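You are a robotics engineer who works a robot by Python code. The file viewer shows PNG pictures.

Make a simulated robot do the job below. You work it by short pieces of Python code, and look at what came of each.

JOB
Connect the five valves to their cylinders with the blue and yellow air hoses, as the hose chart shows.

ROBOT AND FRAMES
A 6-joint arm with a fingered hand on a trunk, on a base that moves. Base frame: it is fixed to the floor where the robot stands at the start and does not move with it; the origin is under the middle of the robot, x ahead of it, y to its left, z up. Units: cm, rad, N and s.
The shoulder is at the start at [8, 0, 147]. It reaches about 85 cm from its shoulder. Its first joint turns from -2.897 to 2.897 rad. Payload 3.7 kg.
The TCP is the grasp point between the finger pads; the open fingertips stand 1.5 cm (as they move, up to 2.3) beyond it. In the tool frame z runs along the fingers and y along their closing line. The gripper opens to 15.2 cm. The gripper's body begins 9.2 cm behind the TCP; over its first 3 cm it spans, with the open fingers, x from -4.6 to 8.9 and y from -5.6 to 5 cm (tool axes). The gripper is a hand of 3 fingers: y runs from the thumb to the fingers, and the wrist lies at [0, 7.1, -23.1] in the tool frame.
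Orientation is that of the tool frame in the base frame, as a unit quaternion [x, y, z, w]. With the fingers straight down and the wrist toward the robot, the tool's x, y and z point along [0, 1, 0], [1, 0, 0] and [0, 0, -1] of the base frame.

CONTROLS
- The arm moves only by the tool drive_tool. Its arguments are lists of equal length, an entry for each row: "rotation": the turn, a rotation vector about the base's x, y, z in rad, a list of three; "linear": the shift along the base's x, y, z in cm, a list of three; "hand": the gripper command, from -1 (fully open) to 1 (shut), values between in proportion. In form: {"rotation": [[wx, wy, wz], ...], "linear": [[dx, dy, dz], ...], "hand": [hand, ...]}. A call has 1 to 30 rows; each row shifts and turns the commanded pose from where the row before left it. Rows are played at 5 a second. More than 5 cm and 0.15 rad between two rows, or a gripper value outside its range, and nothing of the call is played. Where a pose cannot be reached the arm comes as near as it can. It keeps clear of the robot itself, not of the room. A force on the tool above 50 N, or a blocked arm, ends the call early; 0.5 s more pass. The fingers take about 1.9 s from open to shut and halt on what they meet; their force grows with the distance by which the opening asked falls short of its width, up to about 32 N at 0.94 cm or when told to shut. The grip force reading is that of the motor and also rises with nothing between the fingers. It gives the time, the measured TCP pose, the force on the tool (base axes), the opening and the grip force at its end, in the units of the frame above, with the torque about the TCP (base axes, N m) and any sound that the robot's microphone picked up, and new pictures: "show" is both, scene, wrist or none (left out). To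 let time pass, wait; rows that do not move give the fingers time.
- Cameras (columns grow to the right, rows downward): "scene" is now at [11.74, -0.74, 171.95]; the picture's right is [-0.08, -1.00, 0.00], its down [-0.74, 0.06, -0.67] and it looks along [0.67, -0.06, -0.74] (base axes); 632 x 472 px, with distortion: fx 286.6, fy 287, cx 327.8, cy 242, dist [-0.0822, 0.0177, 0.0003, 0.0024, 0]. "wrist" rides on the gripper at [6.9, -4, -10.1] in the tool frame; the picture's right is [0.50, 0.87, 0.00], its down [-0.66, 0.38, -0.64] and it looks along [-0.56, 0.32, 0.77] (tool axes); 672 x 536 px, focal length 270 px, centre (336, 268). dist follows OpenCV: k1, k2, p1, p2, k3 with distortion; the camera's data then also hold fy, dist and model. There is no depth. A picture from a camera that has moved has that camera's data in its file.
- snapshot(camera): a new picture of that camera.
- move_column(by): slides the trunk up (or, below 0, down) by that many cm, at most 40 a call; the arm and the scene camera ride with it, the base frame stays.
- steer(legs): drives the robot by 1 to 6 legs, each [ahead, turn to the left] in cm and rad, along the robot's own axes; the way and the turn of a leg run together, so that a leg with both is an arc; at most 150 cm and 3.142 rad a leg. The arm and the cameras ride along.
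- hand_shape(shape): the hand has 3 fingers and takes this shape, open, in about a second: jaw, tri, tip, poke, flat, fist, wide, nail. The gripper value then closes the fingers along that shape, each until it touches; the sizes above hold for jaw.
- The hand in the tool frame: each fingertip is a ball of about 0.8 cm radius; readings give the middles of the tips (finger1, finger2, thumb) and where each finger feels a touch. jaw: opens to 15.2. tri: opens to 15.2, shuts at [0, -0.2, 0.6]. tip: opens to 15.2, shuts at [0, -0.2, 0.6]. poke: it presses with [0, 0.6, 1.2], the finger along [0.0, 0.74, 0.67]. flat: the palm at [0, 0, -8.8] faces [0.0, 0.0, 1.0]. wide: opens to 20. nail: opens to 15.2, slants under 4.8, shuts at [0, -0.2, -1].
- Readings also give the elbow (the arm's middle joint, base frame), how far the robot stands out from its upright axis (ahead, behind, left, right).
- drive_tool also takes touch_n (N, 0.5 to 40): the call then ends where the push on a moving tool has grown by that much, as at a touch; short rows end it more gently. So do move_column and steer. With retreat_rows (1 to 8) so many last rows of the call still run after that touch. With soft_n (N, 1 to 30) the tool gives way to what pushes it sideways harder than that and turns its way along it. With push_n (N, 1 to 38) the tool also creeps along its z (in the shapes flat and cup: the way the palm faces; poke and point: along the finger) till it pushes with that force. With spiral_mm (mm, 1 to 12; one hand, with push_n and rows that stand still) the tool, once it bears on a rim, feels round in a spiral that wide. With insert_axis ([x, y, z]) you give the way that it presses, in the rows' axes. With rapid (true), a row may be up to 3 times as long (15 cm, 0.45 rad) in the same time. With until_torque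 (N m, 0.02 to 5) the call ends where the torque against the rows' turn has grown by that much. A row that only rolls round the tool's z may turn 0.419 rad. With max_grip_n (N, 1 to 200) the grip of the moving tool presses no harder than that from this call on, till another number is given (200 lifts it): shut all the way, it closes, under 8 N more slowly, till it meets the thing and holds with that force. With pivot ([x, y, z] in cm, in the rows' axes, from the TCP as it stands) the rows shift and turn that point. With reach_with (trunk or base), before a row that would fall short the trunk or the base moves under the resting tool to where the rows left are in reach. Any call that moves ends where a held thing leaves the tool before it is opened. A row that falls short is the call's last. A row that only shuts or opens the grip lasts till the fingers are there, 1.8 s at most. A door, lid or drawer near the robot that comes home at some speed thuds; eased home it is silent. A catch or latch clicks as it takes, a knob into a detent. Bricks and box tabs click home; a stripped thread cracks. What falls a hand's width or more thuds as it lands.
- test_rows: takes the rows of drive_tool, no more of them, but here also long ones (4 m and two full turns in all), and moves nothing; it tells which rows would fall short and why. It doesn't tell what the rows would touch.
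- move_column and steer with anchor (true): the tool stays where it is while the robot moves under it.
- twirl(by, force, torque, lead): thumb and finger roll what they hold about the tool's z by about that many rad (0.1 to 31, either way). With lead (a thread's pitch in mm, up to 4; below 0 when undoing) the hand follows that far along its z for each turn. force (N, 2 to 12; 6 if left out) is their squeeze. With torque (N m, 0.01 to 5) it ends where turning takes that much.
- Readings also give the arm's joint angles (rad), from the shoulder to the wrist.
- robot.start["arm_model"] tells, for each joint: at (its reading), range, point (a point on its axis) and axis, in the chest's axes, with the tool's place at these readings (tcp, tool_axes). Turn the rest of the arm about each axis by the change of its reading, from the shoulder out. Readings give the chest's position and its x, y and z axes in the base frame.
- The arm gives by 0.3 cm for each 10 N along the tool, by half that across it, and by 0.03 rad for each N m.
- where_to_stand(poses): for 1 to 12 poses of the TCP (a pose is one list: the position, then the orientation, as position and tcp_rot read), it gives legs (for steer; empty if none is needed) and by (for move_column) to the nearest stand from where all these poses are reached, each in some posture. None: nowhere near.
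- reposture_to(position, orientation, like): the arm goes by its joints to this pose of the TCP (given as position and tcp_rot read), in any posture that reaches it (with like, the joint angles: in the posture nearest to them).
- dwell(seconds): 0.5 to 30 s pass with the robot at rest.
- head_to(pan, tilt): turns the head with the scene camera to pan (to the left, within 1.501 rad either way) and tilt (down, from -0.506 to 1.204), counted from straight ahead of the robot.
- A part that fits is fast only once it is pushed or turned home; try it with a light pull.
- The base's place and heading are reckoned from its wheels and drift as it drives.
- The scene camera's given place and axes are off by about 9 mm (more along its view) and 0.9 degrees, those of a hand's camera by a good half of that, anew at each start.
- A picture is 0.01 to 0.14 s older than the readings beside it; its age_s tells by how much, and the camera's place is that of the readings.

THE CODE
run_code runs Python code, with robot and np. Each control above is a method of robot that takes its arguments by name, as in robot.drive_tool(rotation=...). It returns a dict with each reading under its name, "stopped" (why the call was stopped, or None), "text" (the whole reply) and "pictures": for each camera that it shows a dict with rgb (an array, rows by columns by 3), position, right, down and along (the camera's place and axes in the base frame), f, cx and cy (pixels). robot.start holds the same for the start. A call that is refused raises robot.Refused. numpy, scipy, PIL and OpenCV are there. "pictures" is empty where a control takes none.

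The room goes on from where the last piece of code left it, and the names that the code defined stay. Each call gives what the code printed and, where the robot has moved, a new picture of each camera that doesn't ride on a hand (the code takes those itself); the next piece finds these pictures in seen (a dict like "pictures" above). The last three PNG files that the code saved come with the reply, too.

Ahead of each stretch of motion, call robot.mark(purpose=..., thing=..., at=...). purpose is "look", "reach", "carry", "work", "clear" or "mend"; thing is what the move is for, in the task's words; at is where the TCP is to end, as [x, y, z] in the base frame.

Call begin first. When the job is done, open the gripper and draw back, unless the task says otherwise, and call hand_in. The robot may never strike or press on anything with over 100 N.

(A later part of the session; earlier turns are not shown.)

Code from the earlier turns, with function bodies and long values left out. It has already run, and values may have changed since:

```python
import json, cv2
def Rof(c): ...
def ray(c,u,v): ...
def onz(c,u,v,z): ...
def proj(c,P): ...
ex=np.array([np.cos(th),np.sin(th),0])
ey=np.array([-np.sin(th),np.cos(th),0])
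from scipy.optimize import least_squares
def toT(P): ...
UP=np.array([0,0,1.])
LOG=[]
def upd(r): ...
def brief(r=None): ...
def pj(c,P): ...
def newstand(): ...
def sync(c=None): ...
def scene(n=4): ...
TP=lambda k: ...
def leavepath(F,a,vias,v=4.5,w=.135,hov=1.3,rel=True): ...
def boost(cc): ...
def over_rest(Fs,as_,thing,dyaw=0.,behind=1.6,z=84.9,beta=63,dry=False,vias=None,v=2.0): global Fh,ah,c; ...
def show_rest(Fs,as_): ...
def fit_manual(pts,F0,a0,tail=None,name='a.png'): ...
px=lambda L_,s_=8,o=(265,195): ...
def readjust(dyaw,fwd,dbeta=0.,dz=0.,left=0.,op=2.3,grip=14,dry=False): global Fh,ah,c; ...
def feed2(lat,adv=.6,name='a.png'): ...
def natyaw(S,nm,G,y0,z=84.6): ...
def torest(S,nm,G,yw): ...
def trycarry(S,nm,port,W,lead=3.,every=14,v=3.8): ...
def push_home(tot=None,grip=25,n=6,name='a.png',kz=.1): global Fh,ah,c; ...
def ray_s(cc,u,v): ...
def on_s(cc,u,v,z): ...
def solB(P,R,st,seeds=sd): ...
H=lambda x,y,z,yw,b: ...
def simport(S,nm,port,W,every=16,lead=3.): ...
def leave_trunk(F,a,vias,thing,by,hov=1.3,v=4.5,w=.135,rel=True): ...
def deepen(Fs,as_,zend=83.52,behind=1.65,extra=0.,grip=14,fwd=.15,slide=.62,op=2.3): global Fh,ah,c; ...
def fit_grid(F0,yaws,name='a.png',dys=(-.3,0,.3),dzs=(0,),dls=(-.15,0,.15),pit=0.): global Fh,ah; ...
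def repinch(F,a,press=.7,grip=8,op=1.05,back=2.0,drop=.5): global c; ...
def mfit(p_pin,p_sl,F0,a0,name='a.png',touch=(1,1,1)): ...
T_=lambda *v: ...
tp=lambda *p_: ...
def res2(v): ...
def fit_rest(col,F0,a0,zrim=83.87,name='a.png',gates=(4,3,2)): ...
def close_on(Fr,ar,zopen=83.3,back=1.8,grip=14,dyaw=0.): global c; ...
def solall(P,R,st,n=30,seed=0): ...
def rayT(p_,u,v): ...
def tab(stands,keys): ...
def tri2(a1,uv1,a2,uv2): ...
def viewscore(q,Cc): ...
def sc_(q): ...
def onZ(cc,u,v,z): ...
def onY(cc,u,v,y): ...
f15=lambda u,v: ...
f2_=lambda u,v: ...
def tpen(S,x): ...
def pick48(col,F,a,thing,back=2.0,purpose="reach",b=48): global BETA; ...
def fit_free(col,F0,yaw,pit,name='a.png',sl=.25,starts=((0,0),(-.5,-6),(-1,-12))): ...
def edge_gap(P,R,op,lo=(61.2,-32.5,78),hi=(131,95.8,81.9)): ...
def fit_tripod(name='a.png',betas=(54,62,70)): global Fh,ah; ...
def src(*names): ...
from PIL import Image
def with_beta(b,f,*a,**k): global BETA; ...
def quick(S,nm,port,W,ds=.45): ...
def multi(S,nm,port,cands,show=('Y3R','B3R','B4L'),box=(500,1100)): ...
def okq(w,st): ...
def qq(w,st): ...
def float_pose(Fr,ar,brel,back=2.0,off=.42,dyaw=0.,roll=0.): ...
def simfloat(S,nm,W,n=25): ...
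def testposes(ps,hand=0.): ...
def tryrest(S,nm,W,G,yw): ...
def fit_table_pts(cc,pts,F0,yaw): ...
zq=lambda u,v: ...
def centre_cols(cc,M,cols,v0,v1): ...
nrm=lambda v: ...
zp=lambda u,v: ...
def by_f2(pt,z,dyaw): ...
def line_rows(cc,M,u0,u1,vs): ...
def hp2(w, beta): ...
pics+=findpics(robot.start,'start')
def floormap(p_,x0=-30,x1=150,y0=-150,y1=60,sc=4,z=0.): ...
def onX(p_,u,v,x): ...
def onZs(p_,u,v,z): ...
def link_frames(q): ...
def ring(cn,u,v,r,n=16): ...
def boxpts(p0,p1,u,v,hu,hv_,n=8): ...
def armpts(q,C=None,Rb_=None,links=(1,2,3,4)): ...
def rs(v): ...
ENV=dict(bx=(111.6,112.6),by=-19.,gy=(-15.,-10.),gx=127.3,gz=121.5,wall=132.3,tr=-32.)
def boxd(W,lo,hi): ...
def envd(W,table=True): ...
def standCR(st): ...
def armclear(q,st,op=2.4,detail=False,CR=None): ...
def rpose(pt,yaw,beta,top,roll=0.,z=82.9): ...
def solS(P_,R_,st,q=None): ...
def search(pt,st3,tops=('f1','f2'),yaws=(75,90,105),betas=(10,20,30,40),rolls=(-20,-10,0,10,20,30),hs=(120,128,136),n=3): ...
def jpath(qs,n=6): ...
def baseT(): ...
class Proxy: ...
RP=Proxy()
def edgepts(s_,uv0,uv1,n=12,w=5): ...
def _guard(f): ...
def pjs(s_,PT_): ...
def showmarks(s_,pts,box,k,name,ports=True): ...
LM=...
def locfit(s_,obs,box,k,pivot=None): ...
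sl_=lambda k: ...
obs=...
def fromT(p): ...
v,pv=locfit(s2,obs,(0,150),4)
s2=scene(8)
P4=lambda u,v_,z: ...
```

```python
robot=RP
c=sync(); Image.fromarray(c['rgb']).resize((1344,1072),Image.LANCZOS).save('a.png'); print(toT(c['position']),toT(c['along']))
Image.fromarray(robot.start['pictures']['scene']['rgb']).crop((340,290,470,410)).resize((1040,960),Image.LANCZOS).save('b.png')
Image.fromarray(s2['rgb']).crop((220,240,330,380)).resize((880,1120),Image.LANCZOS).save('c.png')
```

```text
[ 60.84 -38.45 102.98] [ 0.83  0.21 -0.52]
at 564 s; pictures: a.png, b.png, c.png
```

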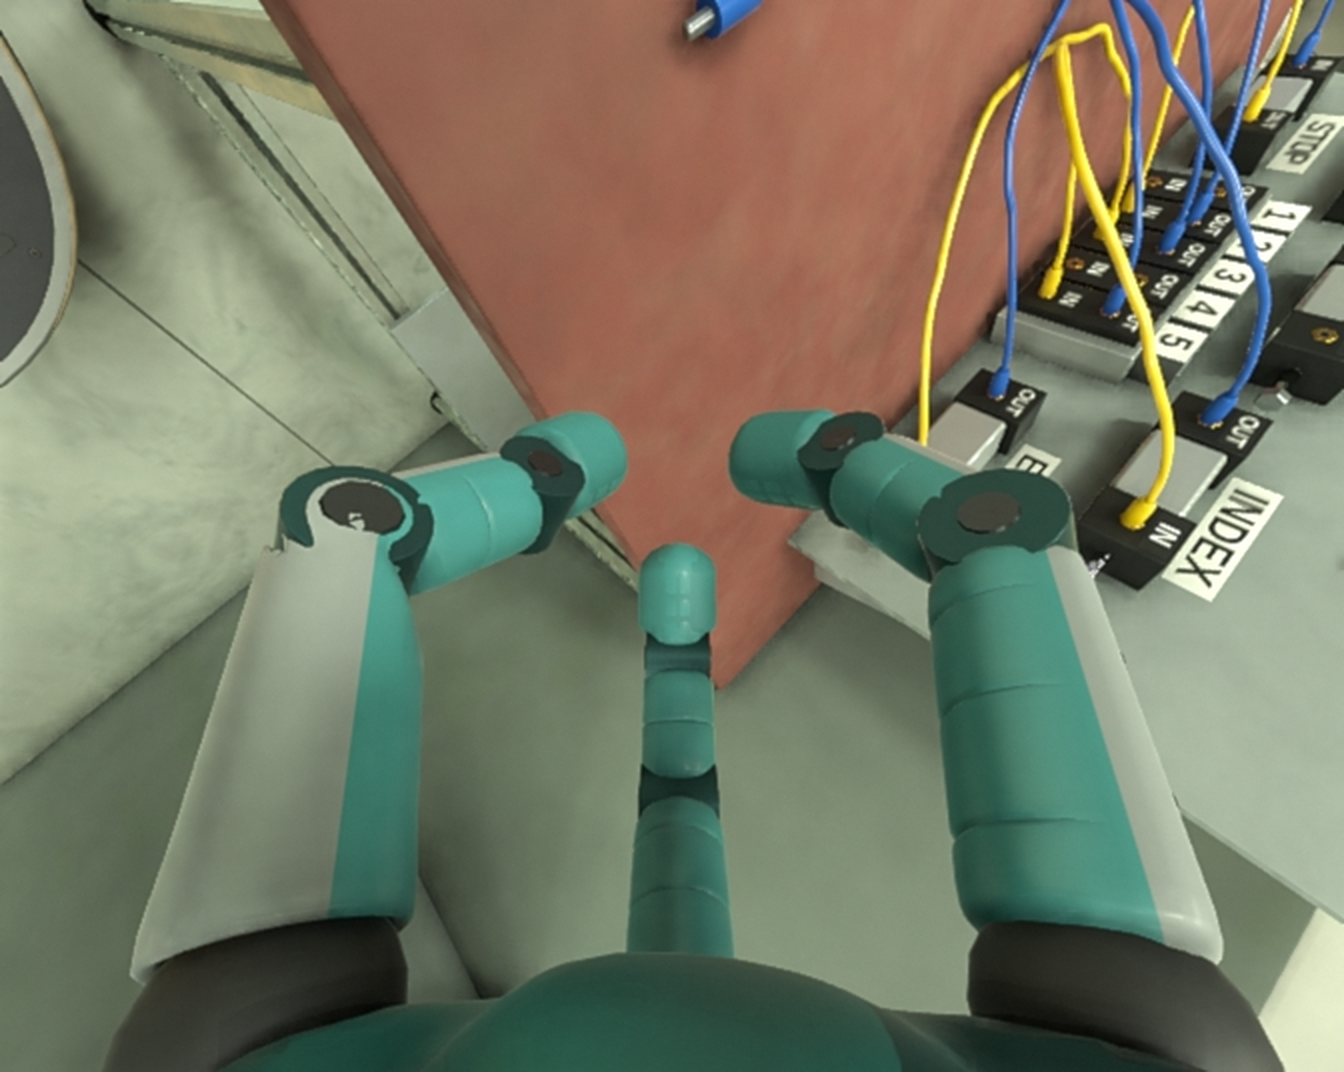

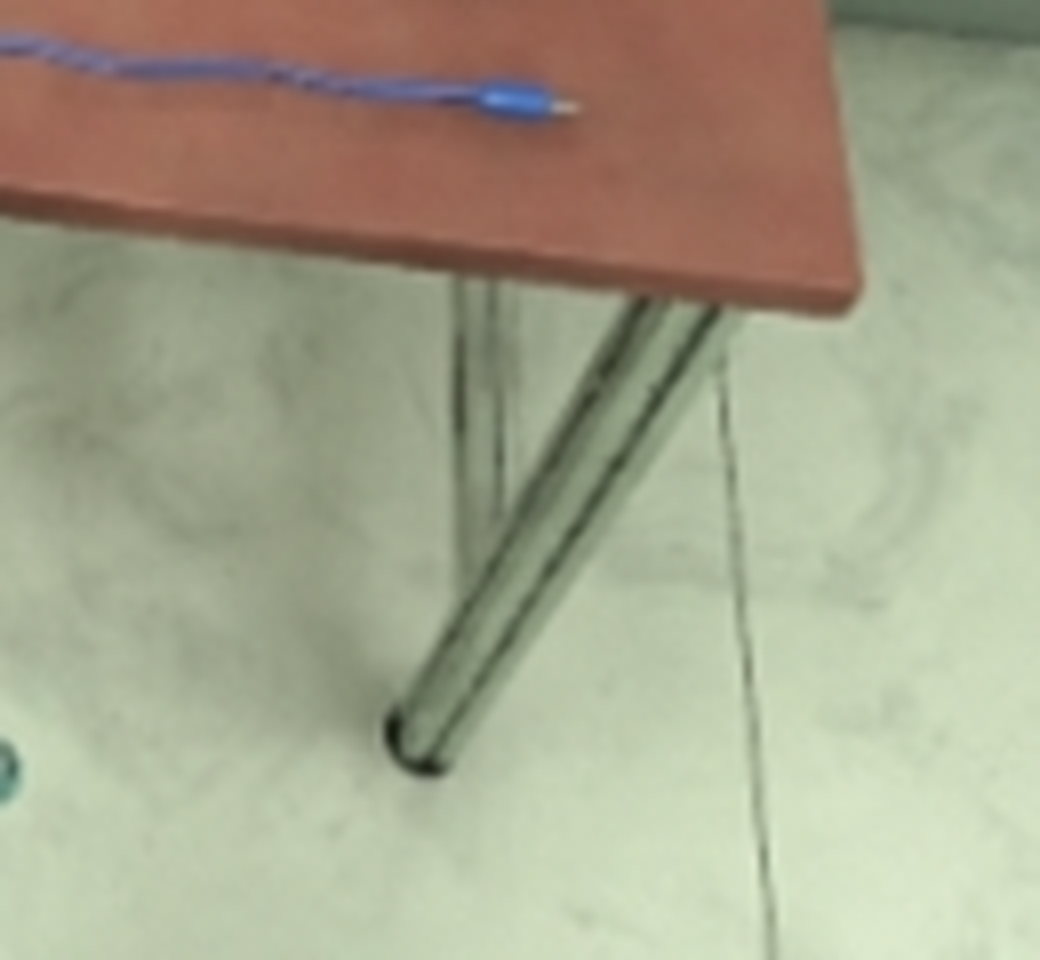

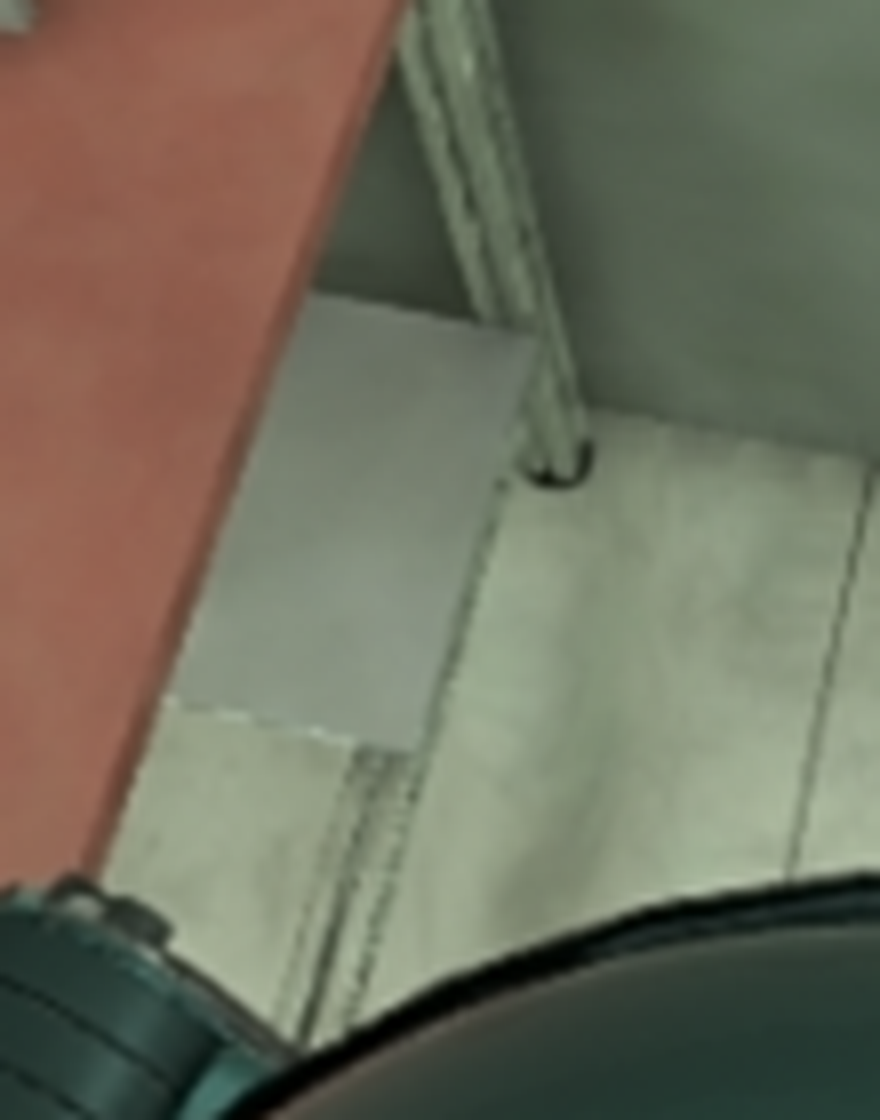

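```python
robot=RP
def tri_(obs):
    A=np.zeros((3,3)); b=np.zeros(3); L=[]
    for cc,(u,v_) in obs:
        d=ray(cc,u,v_); d=d/np.linalg.norm(d); M=np.eye(3)-np.outer(d,d); A+=M; b+=M@np.array(cc['position']); L.append((M,np.array(cc['position'])))
    X_=np.linalg.solve(A,b); return toT(X_).round(2),[np.linalg.norm(M@(X_-o)).round(2) for M,o in L]
W2=lambda u,v_:(u/2-.25,v_/2-.25); S8=lambda u,v_:(u/8-.44+220,v_/8-.44+240)
print('plate corner',tri_([(c,W2(388,327)),(s2,S8(418,750))]))
print('rear foot',tri_([(c,W2(440,402)),(s2,S8(558,465))]))
print('table corner',tri_([(c,W2(716,692)),(s2,(1121/4-.5,232/4+149.5))]))
print('board corner',tri_([(c,W2(787,540)),(s2,(893/4-.5,375/4+149.5))]))
print('B4R tip',tri_([(c,W2(690,33)),(s2,(694/4-.5,902/4+149.5))]))
oz=lambda u,v_,z:toT(onz(c,*W2(u,v_),z)).round(1)
print('front foot',oz(98,12,1),'rail outer top/bottom',oz(200,100,21),oz(300,228,21),oz(196,110,18),'base rim',[(oz(*p_,22.5),np.hypot(*(oz(*p_,22.5)[:2]-baseT()[:2])).round(1)) for p_ in [(2,28),(50,130),(76,240),(55,320),(2,385)]])
print('table edge',oz(272,2,81.9),oz(400,185,81.9),oz(530,385,81.9),'wall',oz(5,785,0),oz(280,565,0))
```

```text
plate corner (array([ 98.42, -30.74,  22.34]), [np.float64(0.17), np.float64(0.17)])
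rear foot (array([126.62, -29.97,  -0.71]), [np.float64(0.29), np.float64(0.29)])
table corner (array([130.94, -33.46,  80.82]), [np.float64(0.12), np.float64(0.12)])
board corner (array([111.4 , -18.32,  81.38]), [np.float64(0.12), np.float64(0.12)])
B4R tip (array([ 68.28, -21.2 ,  82.9 ]), [np.float64(0.22), np.float64(0.22)])
front foot [ 65.2 -31.4   1. ] rail outer top/bottom [ 71.7 -30.9  21. ] [ 84.4 -31.4  21. ] [ 72.6 -31.5  18. ] base rim [(array([ 62.9, -39.5,  22.5]), np.float64(26.9)), (array([ 68.7, -42.8,  22.5]), np.float64(26.4)), (array([ 75.3, -48.6,  22.5]), np.float64(26.6)), (array([ 79.3, -55.8,  22.5]), np.float64(26.5)), (array([ 81.3, -63.9,  22.5]), np.float64(26.8))]
table edge [ 62.8 -33.5  81.9] [ 67.4 -33.3  81.9] [ 76.3 -33.1  81.9] wall [ 131.6 -129.5    0. ] [132.  -74.1   0. ]
at 564 s; pictures: none, as the robot has not moved
```

```python
robot=RP
w0=robot.start['pictures'].get('wrist'); print(list(robot.start['pictures']))
if w0 is not None: Image.fromarray(w0['rgb']).resize((1344,1072),Image.LANCZOS).save('a.png')
stands={'start':(0,0,13.2),'A':(47,20,0),'B':(47.1,53.9,0)}
hits=[]
for p_,o in pics:
    if o['rgb'].shape[0]!=536: continue
    pos=toT(np.array(o['position']))
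    for nm,(x,y,h) in stands.items():
        for sg in (1,-1):
            Wp=fromT([x-sg*29*np.sin(np.radians(h)),y+sg*29*np.cos(np.radians(h)),12]); Q=(Wp-o['position'])@Rof(o)
            if Q[2]>0:
                uv=pj(o,Wp)[0]; Wt=toT(Wp); t=(pos[2]-81.9)/(pos[2]-12); xi=pos[0]+t*(Wt[0]-pos[0])
                if 0<uv[0]<672 and 0<uv[1]<536 and xi<61: hits.append((p_,nm,sg,uv.round(0).tolist(),pos.round(0).tolist()))
print(hits)
print(robot.start['text'][:1500])
```

```text
['scene', 'wrist']
[('W0', 'start', -1, [170.0, 124.0], [27.0, 13.0, 90.0]), ('W0', 'A', -1, [334.0, 176.0], [27.0, 13.0, 90.0]), ('W0', 'B', -1, [433.0, 71.0], [27.0, 13.0, 90.0]), ('W1', 'start', -1, [102.0, 68.0], [15.0, 26.0, 90.0]), ('W1', 'A', 1, [444.0, 159.0], [15.0, 26.0, 90.0]), ('W1', 'A', -1, [254.0, 204.0], [15.0, 26.0, 90.0]), ('W1', 'B', 1, [578.0, 127.0], [15.0, 26.0, 90.0]), ('W1', 'B', -1, [360.0, 179.0], [15.0, 26.0, 90.0]), ('Wa', 'start', 1, [89.0, 384.0], [46.0, 20.0, 111.0]), ('Wa', 'start', -1, [271.0, 315.0], [46.0, 20.0, 111.0]), ('Wa', 'A', -1, [226.0, 211.0], [46.0, 20.0, 111.0]), ('Wa', 'B', -1, [95.0, 198.0], [46.0, 20.0, 111.0]), ('T2', 'start', 1, [552.0, 293.0], [8.0, -2.0, -10.0]), ("VIEWS['W0'][0]", 'start', -1, [170.0, 124.0], [27.0, 13.0, 90.0]), ("VIEWS['W0'][0]", 'A', -1, [334.0, 176.0], [27.0, 13.0, 90.0]), ("VIEWS['W0'][0]", 'B', -1, [433.0, 71.0], [27.0, 13.0, 90.0]), ("VIEWS['Wa'][0]", 'start', 1, [89.0, 384.0], [46.0, 20.0, 111.0]), ("VIEWS['Wa'][0]", 'start', -1, [271.0, 315.0], [46.0, 20.0, 111.0]), ("VIEWS['Wa'][0]", 'A', -1, [226.0, 211.0], [46.0, 20.0, 111.0]), ("VIEWS['Wa'][0]", 'B', -1, [95.0, 198.0], [46.0, 20.0, 111.0]), ('TC0', 'start', 1, [552.0, 293.0], [8.0, -2.0, -10.0]), ('tcs[0]', 'start', 1, [554.0, 294.0], [8.0, -2.0, -10.0]), ('tcs[1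]', 'start', 1, [553.0, 293.0], [8.0, -2.0, -10.0]), ('tcs[2]', 'start', 1, [552.0, 293.0], [8.0, -2.0, -10.0]), ('tcs[3]', 'start', 1, [553.0, 296.0], [8.0, -2.0, -10.0]), ('tc', 'start', 1, [560.0, 296.0], [7.0, -2.0, -10.0]), ('PICS[2][1]', 'start', -1, [170.0, 124.0], [27.0, 13.0, 90.0]), ('PICS[2][1]', 'A', -1, [334.0, 176.0], [27.0, 13.0, 90.0]), ('PICS[2][1]', 'B', -1, [433.0, 71.0], [27.0, 13.0, 90.0]), ('PICS[5][1]', 'start', -1, [170.0, 124.0], [27.0, 13.0, 90.0]), ('PICS[5][1]', 'A', -1, [334.0, 176.0], [27.0, 13.0, 90.0]), ('PICS[5][1]', 'B', -1, [433.0, 71.0], [27.0, 13.0, 90.0]), ('PICS[11][1]', 'start', -1, [102.0, 68.0], [15.0, 26.0, 90.0]), ('PICS[11][1]', 'A', 1, [444.0, 159.0], [15.0, 26.0, 90.0]), ('PICS[11][1]', 'A', -1, [254.0, 204.0], [15.0, 26.0, 90.0]), ('PICS[11][1]', 'B', 1, [578.0, 127.0], [15.0, 26.0, 90.0]), ('PICS[11][1]', 'B', -1, [360.0, 179.0], [15.0, 26.0, 90.0]), ('PICS[14][1]', 'start', 1, [89.0, 384.0], [46.0, 20.0, 111.0]), ('PICS[14][1]', 'start', -1, [271.0, 315.0], [46.0, 20.0, 111.0]), ('PICS[14][1]', 'A', -1, [226.0, 211.0], [46.0, 20.0, 111.0]), ('PICS[14][1]', 'B', -1, [95.0, 198.0], [46.0, 20.0, 111.0]), ('PICS[18][1]', 'start', 1, [552.0, 293.0], [8.0, -2.0, -10.0]), ('PICS[19][1]', 'start', 1, [554.0, 294.0], [8.0, -2.0, -10.0]), ('PICS[22][1]', 'start', -1, [170.0, 124.0], [27.0, 13.0, 90.0]), ('PICS[22][1]', 'A', -1, [334.0, 176.0], [27.0, 13.0, 90.0]), ('PICS[22][1]', 'B', -1, [433.0, 71.0], [27.0, 13.0, 90.0]), ('PICS[23][1]', 'start', 1, [89.0, 384.0], [46.0, 20.0, 111.0]), ('PICS[23][1]', 'start', -1, [271.0, 315.0], [46.0, 20.0, 111.0]), ('PICS[23][1]', 'A', -1, [226.0, 211.0], [46.0, 20.0, 111.0]), ('PICS[23][1]', 'B', -1, [95.0, 198.0], [46.0, 20.0, 111.0]), ('PICS[38][1]', 'start', 1, [552.0, 293.0], [8.0, -2.0,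 -10.0]), ('PICS[40][1]', 'start', 1, [554.0, 294.0], [8.0, -2.0, -10.0]), ('PICS[41][1]', 'start', 1, [553.0, 293.0], [8.0, -2.0, -10.0]), ('PICS[42][1]', 'start', 1, [552.0, 293.0], [8.0, -2.0, -10.0]), ('PICS[43][1]', 'start', 1, [553.0, 296.0], [8.0, -2.0, -10.0]), ('PICS[46][1]', 'start', 1, [560.0, 296.0], [7.0, -2.0, -10.0]), ('cam', 'start', 1, [560.0, 296.0], [7.0, -2.0, -10.0]), ('pick_[39][3]', 'B', 1, [117.0, 108.0], [61.0, 44.0, 94.0]), ('pick_[46][3]', 'B', 1, [126.0, 114.0], [62.0, 43.0, 94.0]), ('pick_[49][3]', 'B', 1, [87.0, 101.0], [61.0, 45.0, 92.0]), ('pick_[51][3]', 'B', 1, [123.0, 109.0], [61.0, 44.0, 92.0]), ('pick_[52][3]', 'B', 1, [141.0, 126.0], [63.0, 42.0, 94.0]), ('pick_[53][3]', 'B', 1, [123.0, 115.0], [62.0, 43.0, 93.0]), ('pick_[54][3]', 'B', 1, [140.0, 126.0], [63.0, 42.0, 92.0]), ('cM', 'B', 1, [68.0, 344.0], [30.0, 91.0, 115.0]), ("start['pictures']['wrist']", 'start', -1, [170.0, 124.0], [27.0, 13.0, 90.0]), ("start['pictures']['wrist']", 'A', -1, [334.0, 176.0], [27.0, 13.0, 90.0]), ("start['pictures']['wrist']", 'B', -1, [433.0, 71.0], [27.0, 13.0, 90.0])]
time: 0.0
position: [32.99, -0.02, 79.86]
tcp_rot: [0.707, 0.707, 0.001, 0.0]
force: [-0.7, -0.8, -0.2]
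torque: [0.04, -0.02, 0.02]
grip_width: 15.15
finger_force: 0.2
shape: jaw
fingertips: [[7.25, 4.25, 0.6], [-7.29, 4.21, 0.63], [0.04, -8.41, 0.61]]
joint angles: [0.0, 0.129, 0.0, 1.157, 0.0, -1.986, 0.0]
elbow: [15.54, -0.25, 113.47]
trunk travel left (down, up): [-83.0, 1.0]
robot x, y, heading: [-0.2, 0.46, -0.002]
stands out: [45.1, 26.8, 30.4, 30.4]
chest position: [-0.04, 0.04, 146.94]
chest axes: [[1.0, 0.0, 0.0], [0.0, 1.0, 0.0], [0.0, 0.0, 1.0]]
head pan, tilt: [-0.084, 0.831]
at 564 s; pictures: a.png
```

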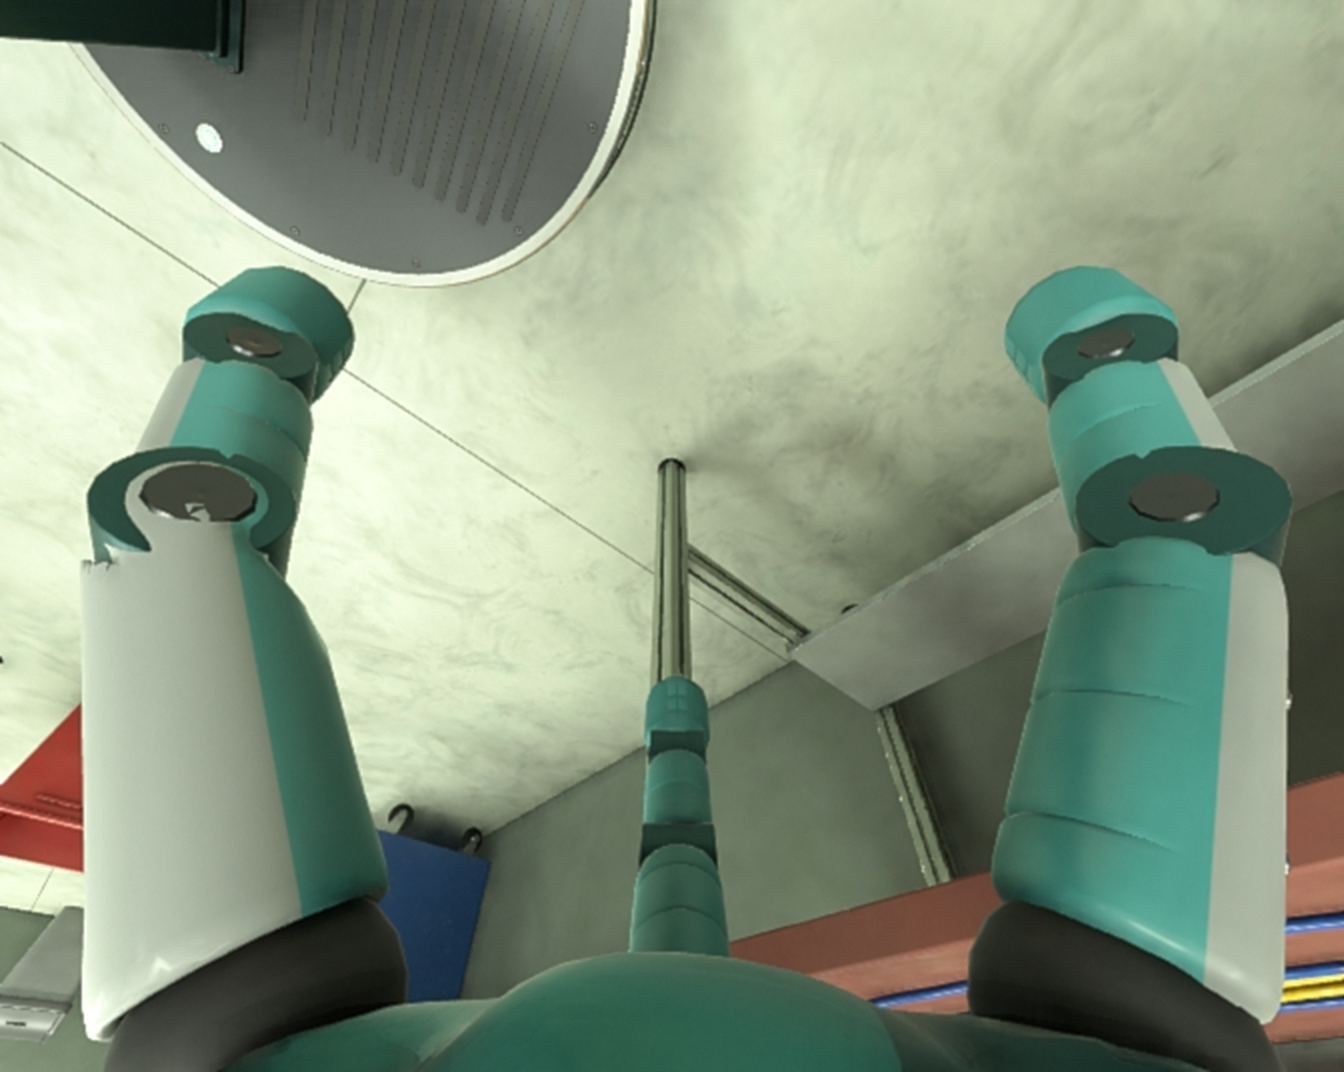

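```python
robot=RP
D={p_:o for p_,o in pics}; ims=[]
for p_,st_ in (('Wa',(0,0,13.2)),('cM',(47.1,53.9,0)),('pick_[52][3]',(47.1,53.9,0))):
    o=D[p_]; im=np.array(Image.fromarray(o['rgb']).resize((1008,804),Image.LANCZOS)); x,y,h=st_; h=np.radians(h)
    for r_,z,colr in ((26.8,22.5,(255,0,255)),):
        an=np.linspace(0,2*np.pi,72); Q=fromT(np.c_[x+r_*np.cos(an),y+r_*np.sin(an),an*0+z]); ok=((Q-o['position'])@Rof(o))[:,2]>5
        for u in pj(o,Q[ok]): cv2.circle(im,tuple((u*1.5).astype(int).tolist()),1,colr,-1)
    an=np.linspace(0,2*np.pi,36); Q=fromT(np.c_[x+8*np.cos(an)*np.cos(h)-30.4*np.sin(h),y+8*np.cos(an)*np.sin(h)+30.4*np.cos(h),8+8*np.sin(an)])
    for u in pj(o,Q): cv2.circle(im,tuple((u*1.5).astype(int).tolist()),1,(255,0,0),-1)
    ims.append(im[:,:500])
Image.fromarray(np.hstack(ims)).save('a.png')
```

```text
at 564 s; pictures: a.png
```

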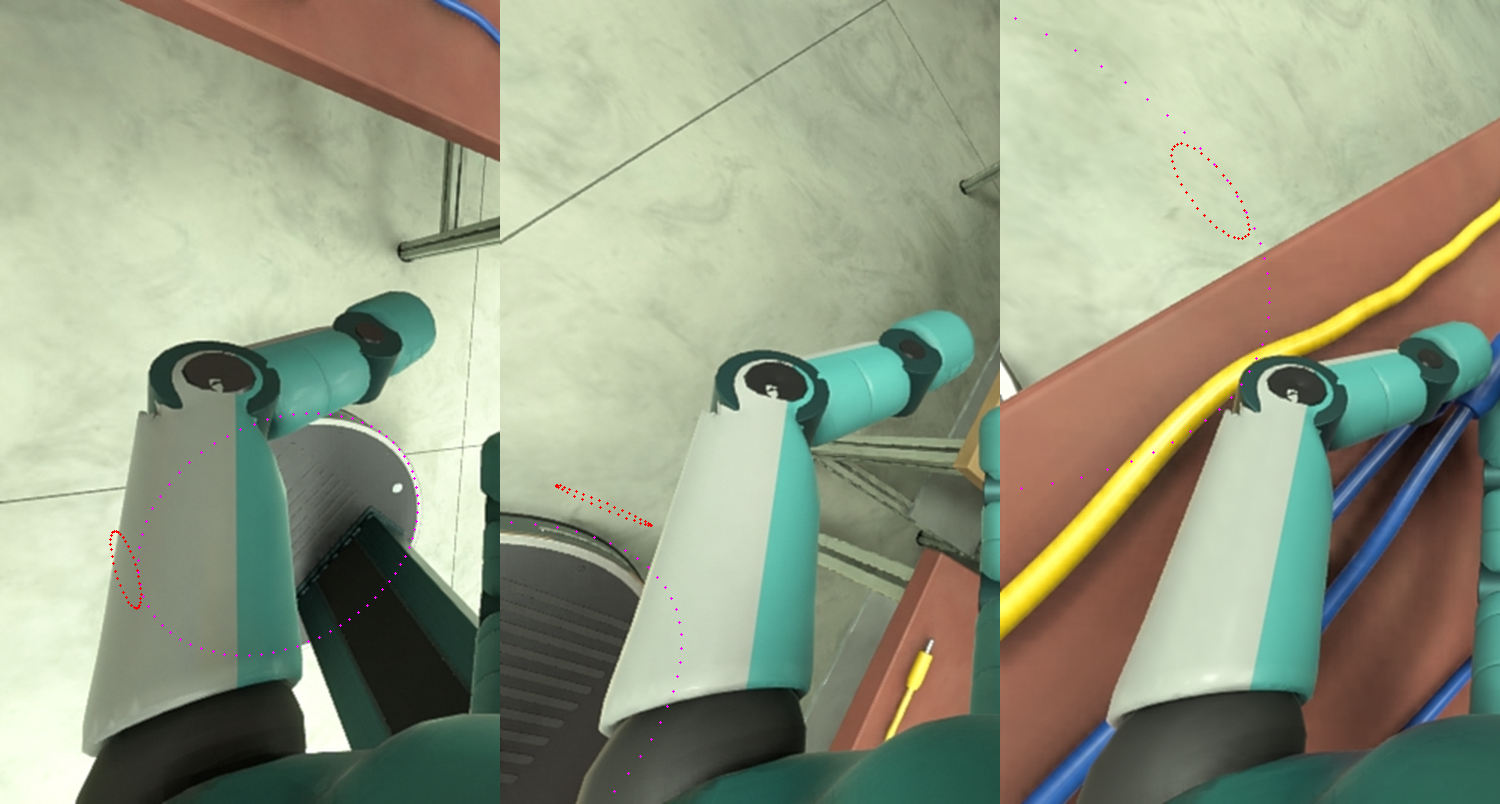

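```python
robot=RP
o=D['cM']; Image.fromarray(o['rgb']).crop((0,300,130,480)).resize((780,1080),Image.LANCZOS).save('a.png')
for p_ in [(0,358),(30,359),(60,366),(85,380),(97,393)]: print(toT(onz(o,*p_,22.5)).round(1))
for p_ in [(0,342),(30,344),(60,352),(85,370)]: print('outer',toT(onz(o,*p_,5)).round(1),toT(onz(o,*p_,12)).round(1))
print(toT(o['position']))
print(sorted(set((round(l['stands out'][2],1),round(l['stands out'][3],1),round(l['stands out'][1],1)) for l in LOG if 'stands out' in l and max(l['stands out'][2:])<30.9)))
```

```text
[37.5 76.8 22.5]
[41.6 78.4 22.5]
[47.1 79.  22.5]
[53.5 77.9 22.5]
[57.7 76.1 22.5]
outer [36.5 77.4  5. ] [36.1 78.2 12. ]
outer [41.5 79.2  5. ] [40.7 79.9 12. ]
outer [48.1 79.9  5. ] [46.9 80.6 12. ]
outer [56.2 77.9  5. ] [54.5 78.7 12. ]
[ 29.66  90.72 115.14]
[(30.4, 30.4, 26.8)]
at 564 s; pictures: a.png
```

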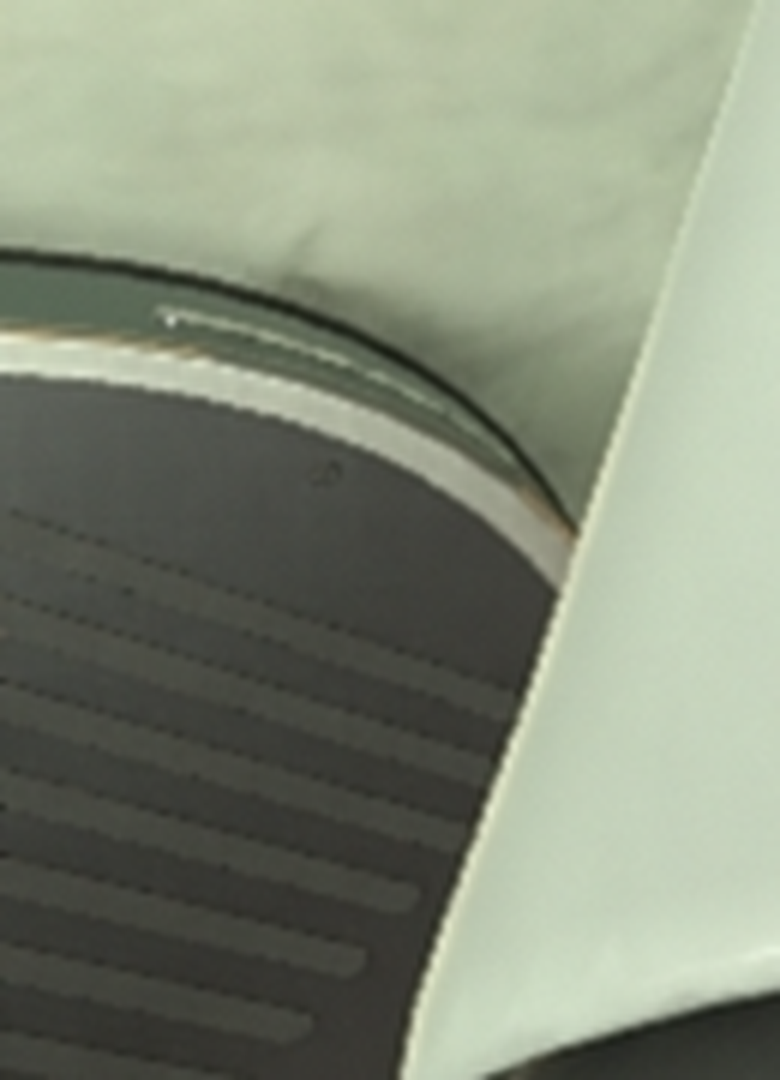

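```python
robot=RP
o=D['Wa']; Image.fromarray(o['rgb']).crop((150,280,400,536)).resize((1000,1024),Image.LANCZOS).save('a.png')
print(o['position'],o['along'])
print('flange',onz(w0,238/2-.25,70/2-.25,22.5),onz(w0,212/2,52/2,24))
for z in (30,50,70): 
    pass
# right side face edge of the column in the start picture, cut with x=-8
for u,v_ in [(0,38),(100,43),(210,50)]:
    d=ray(w0,u/2,v_/2); o_=np.array(w0['position']); print([ (o_+d*(x_-o_[0])/d[0]).round(1) for x_ in (-8,-9)])
```

```text
[ 49.82   8.92 110.69] [-0.3  -0.57 -0.77]
flange [ -6.83 -12.75  22.5 ] [ -8.09 -12.12  24.  ]
[array([ -8. , -12.1,  44.3]), array([ -9. , -12.6,  43.1])]
[array([ -8. , -12. ,  36.7]), array([ -9. , -12.5,  35.2])]
[array([ -8. , -11.9,  24.4]), array([ -9. , -12.4,  22.7])]
at 564 s; pictures: a.png
```

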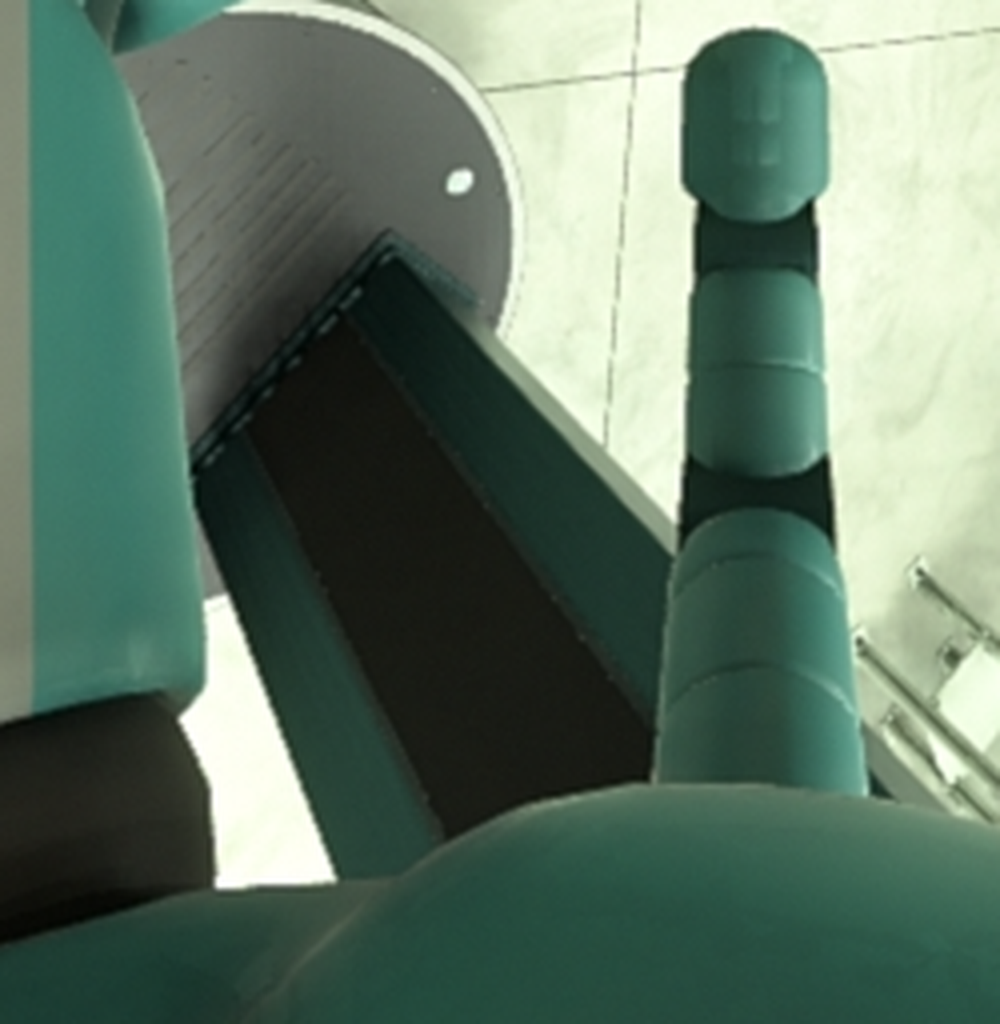

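```python
robot=RP
ENV.update(tr=-33.2,gy=(-15.3,-12.5),gx=126.6,by=-18.7,bx=(111.4,112.6),wall=132.)
robot.mark(purpose="reach",thing="the hoses lying behind the board",at=fromT([124,-2,84]).tolist())
r=upd(robot.steer(legs=[[14,0],[10,.2]])); newstand(); brief(); print(baseT())
s3=scene(8); LM=[(111.4,-18.6,81.9),(130.4,-33.2,81.9),(126.4,-15.2,81.9),(98.4,-30.7,22.3),(126.6,-30,0),(90,-72.5,88),(132,-72.8,88)]
showmarks(s3,LM,(0,150,480,420),3,'a.png')
```

```text
t 566.4 stop None P [79.166, -49.278, 96.44] F [-0.3, -0.1, 0.5] w 2.94 ff 0.1 q [-1.187, -0.276, 0.0, 2.346, 0.257, -1.925, 0.592] chest z 142.31
   fingertips [[1.95, 1.03, 0.56], [-2.0, 1.16, 0.57], [0.06, -2.32, 0.66]]
[ 78.15 -61.7   16.06]
at 566 s; pictures: scene, a.png
```

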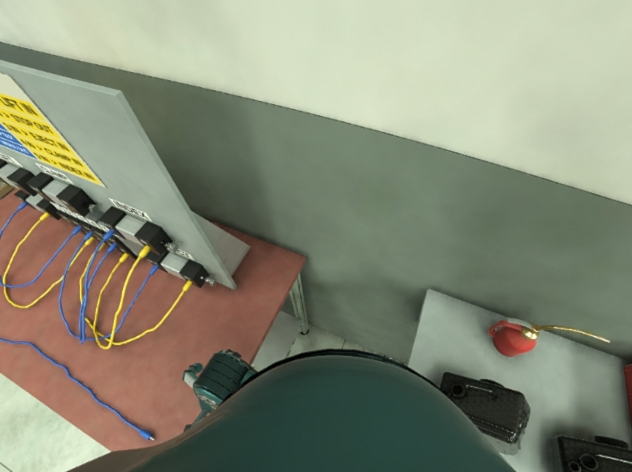

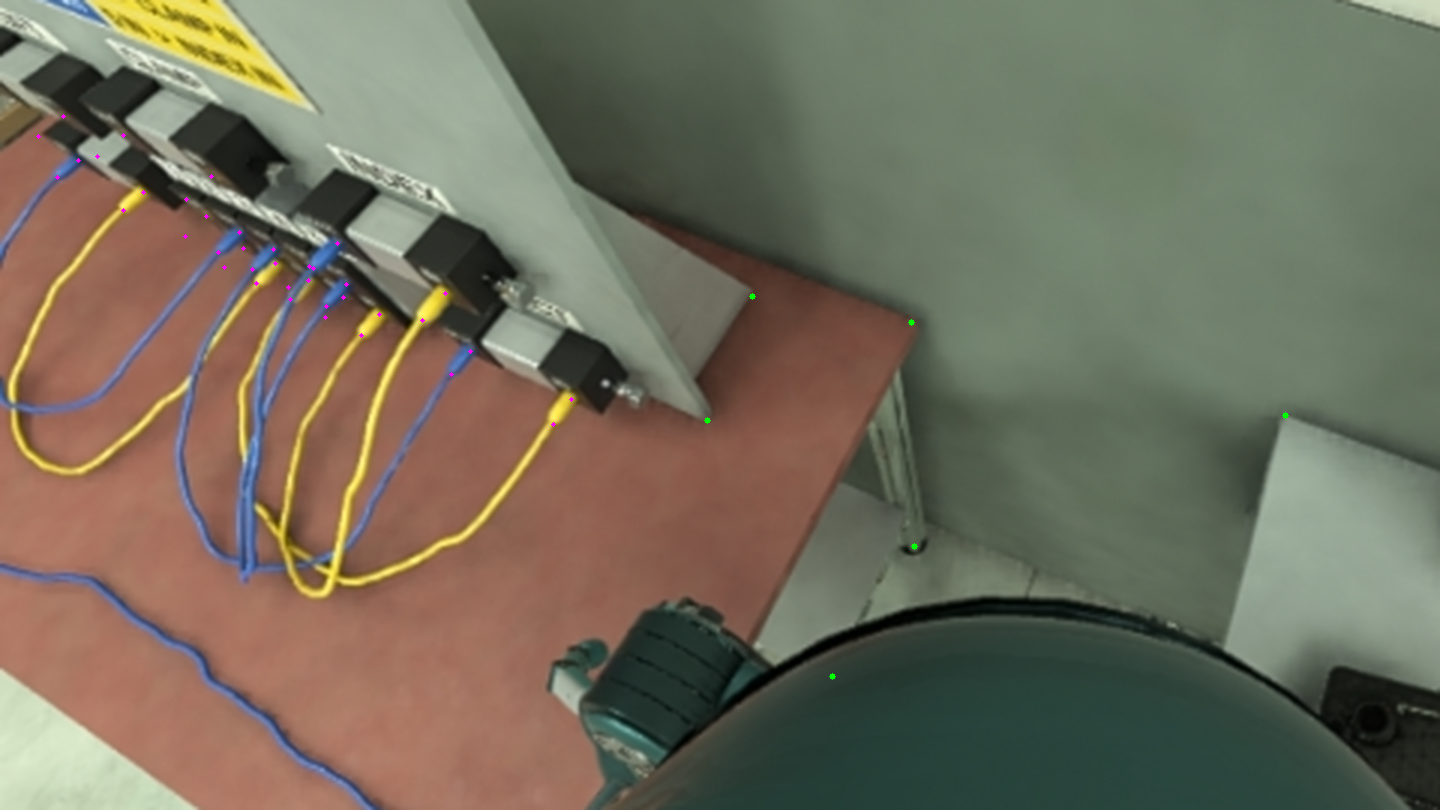

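```python
robot=RP
robot.mark(purpose="reach",thing="the hoses lying behind the board",at=fromT([124,-2,84]).tolist())
r=upd(robot.steer(legs=[[17.6,-.275]])); newstand(); brief(); print(baseT())
robot.mark(purpose="look",thing="the gap behind the board",at=r['position'])
r=upd(robot.head_to(pan=1.05,tilt=1.0))
s4=scene(8); showmarks(s4,LM,(100,60,580,420),3,'a.png'); print(toT(s4['position']))
c=sync(); Image.fromarray(c['rgb']).resize((1344,1072),Image.LANCZOS).save('b.png'); print(toT(c['position']),toT(c['along']))
```

```text
t 568.4 stop None P [104.262, -56.57, 96.47] F [-0.7, -0.01, -0.1] w 2.94 ff 0.1 q [-1.187, -0.278, 0.0, 2.347, 0.257, -1.925, 0.592] chest z 142.15
   fingertips [[1.95, 1.03, 0.56], [-2.0, 1.16, 0.57], [0.06, -2.32, 0.66]]
[ 96.21 -59.34   0.25]
[103.67 -51.72 164.47]
[104.15 -33.58 102.88] [ 0.84  0.15 -0.52]
at 570 s; pictures: scene, a.png, b.png
```

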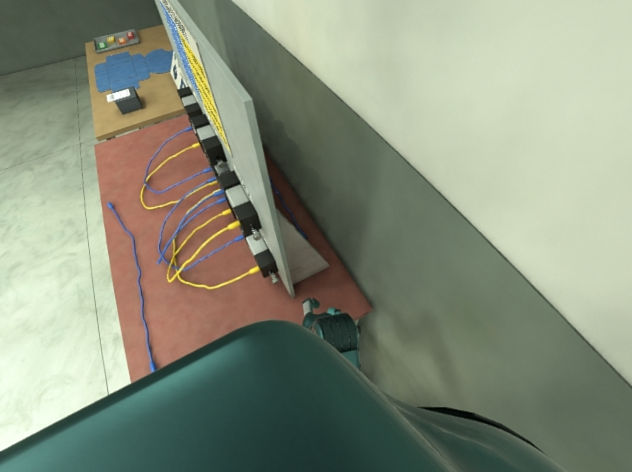

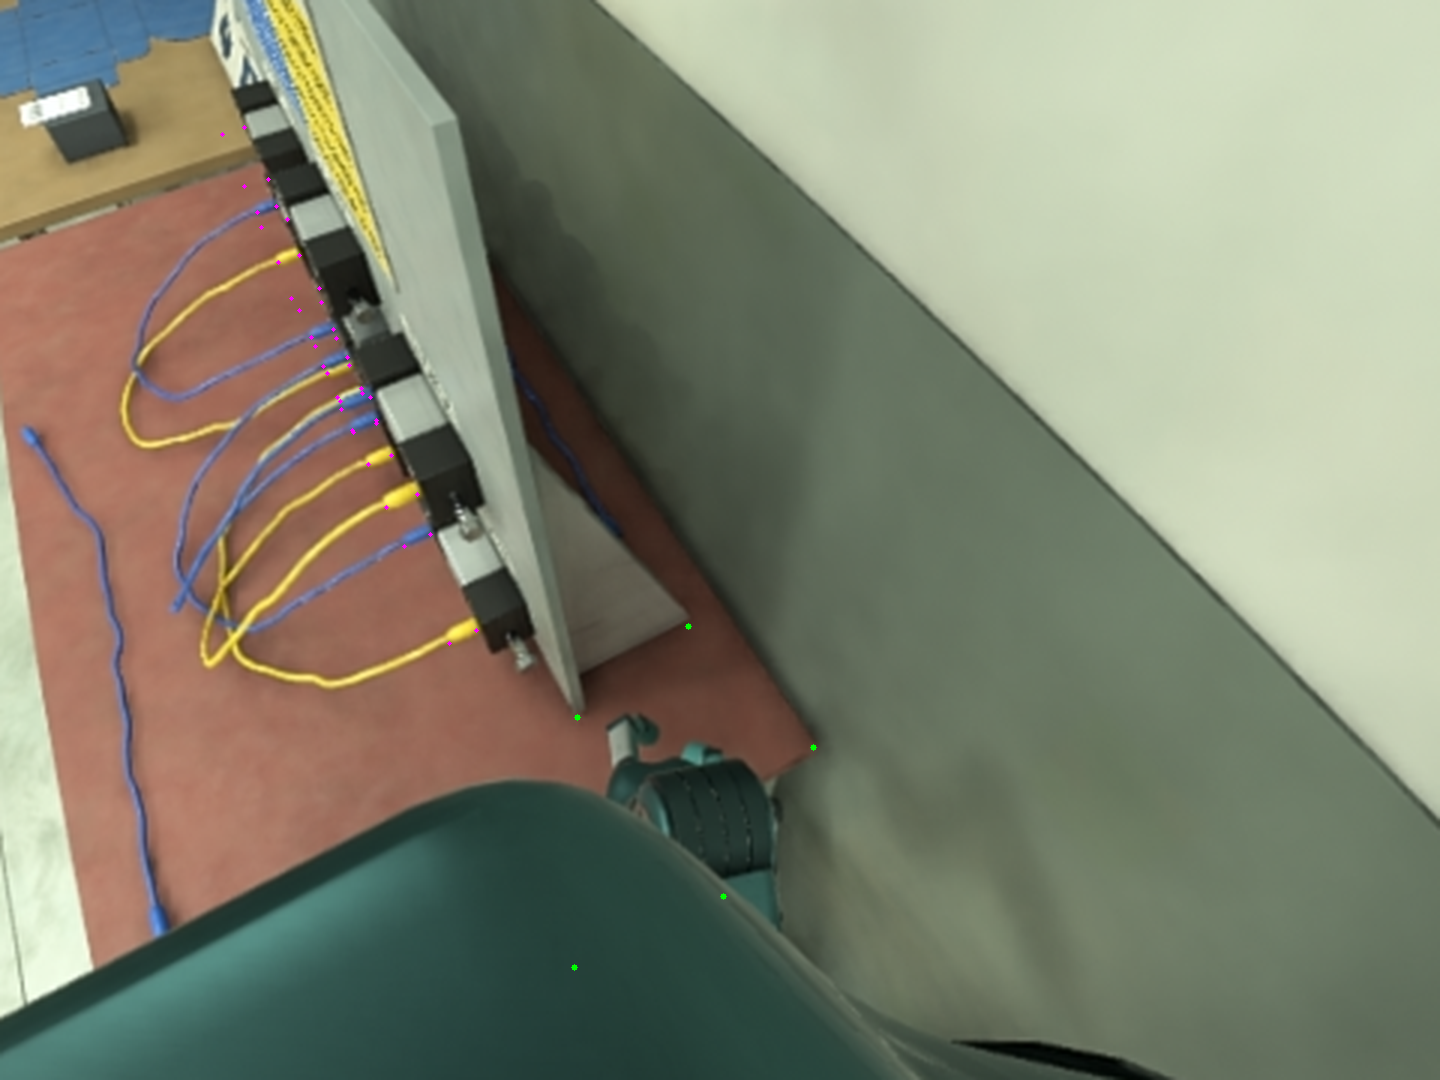

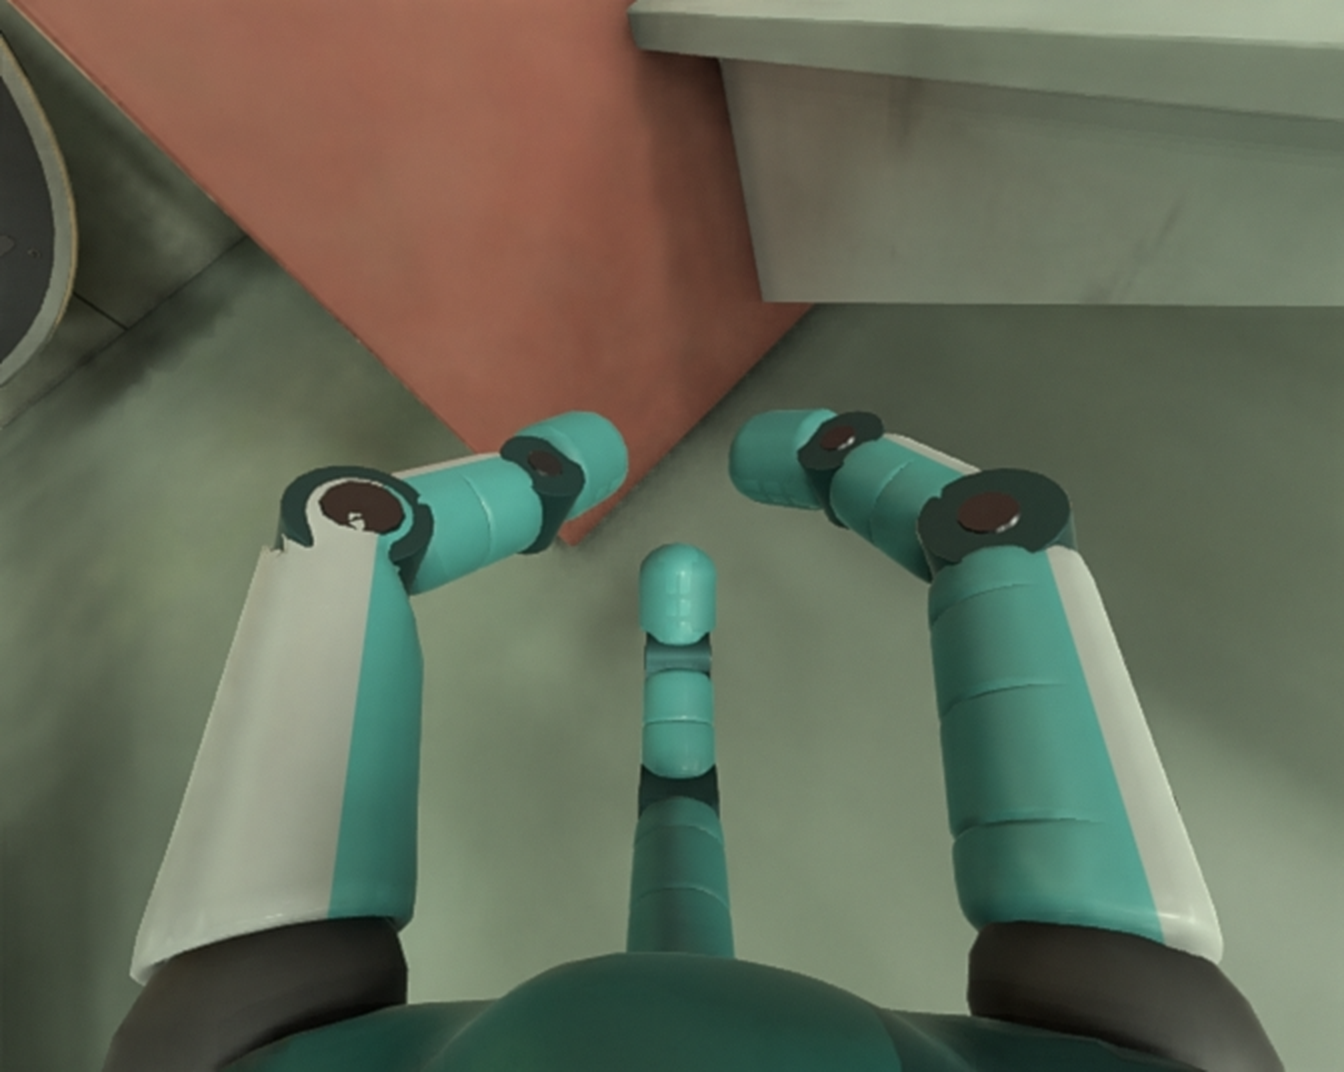

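```python
robot=RP
S3_=lambda u,v_:(u/3-.33+100,v_/3-.33+60)
print('toe',tri_([(c,W2(762,302)),(s4,S3_(690,619))]),oz(762,302,81.9))
print('table corner',tri_([(c,W2(570,545)),(s4,S3_(818,752))]),oz(570,545,81.9))
print('board foot',oz(630,10,81.9),oz(633,48,81.9),'gusset root',oz(720,59,81.9),'back edge',oz(812,305,81.9),oz(680,440,81.9),'wall',oz(130,328,0),oz(245,238,0),'rim',oz(76,240,22.5))
def onYc(cc,u,v_,y):
    o_=toT(np.array(cc['position'])); d=toT(ray(cc,u,v_)); return (o_+d*(y-o_[1])/d[1]).round(1)
print('gusset slope',[onYc(c,*W2(*p_),-15.2) for p_ in [(762,302),(1000,303),(1340,307)]],'board edge',[onYc(c,*W2(*p_),-18.6) for p_ in [(1340,45),(1340,120)]])
print('board top',[onYc(s4,*S3_(*p_),-18.6) for p_ in [(433,125),(457,122)]])
print('blue',[onZs(s4,*S3_(*p_),82.3).round(1) for p_ in [(512,355),(535,400),(553,435),(575,465),(590,495),(605,515),(620,537)]])
Image.fromarray(np.clip(s4['rgb'].astype(float)*2.2,0,255).astype(np.uint8)).crop((250,140,350,290)).resize((800,1200),Image.LANCZOS).save('a.png')
```

```text
toe (array([127.19, -14.47,  81.48]), [np.float64(0.01), np.float64(0.01)]) [126.7 -14.8  81.9]
table corner (array([130.91, -33.53,  81.13]), [np.float64(0.22), np.float64(0.22)]) [130.1 -33.3  81.9]
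board foot [111.3 -18.4  81.9] [112.2 -18.7  81.9] gusset root [114.5 -14.6  81.9] back edge [130.4 -10.6  81.9] [130.5 -23.7  81.9] wall [131.2 -52.9   0. ] [131.3 -33.4   0. ] rim [117.8 -44.7  22.5]
gusset slope [array([126.3, -15.2,  82.3]), array([121.4, -15.2,  95.6]), array([118.4, -15.2, 104. ])] board edge [array([111.3, -18.6, 101.3]), array([112.4, -18.6, 101.9])]
board top [array([111.4, -18.6, 145.2]), array([112.4, -18.6, 145. ])]
blue [array([126.3,  31.1,  82.3]), array([125.6,  22.2,  82.3]), array([125.1,  15.8,  82.3]), array([125.4,  10.2,  82.3]), array([125. ,   5.3,  82.3]), array([125.2,   1.8,  82.3]), array([125.3,  -1.8,  82.3])]
at 570 s; pictures: a.png
```

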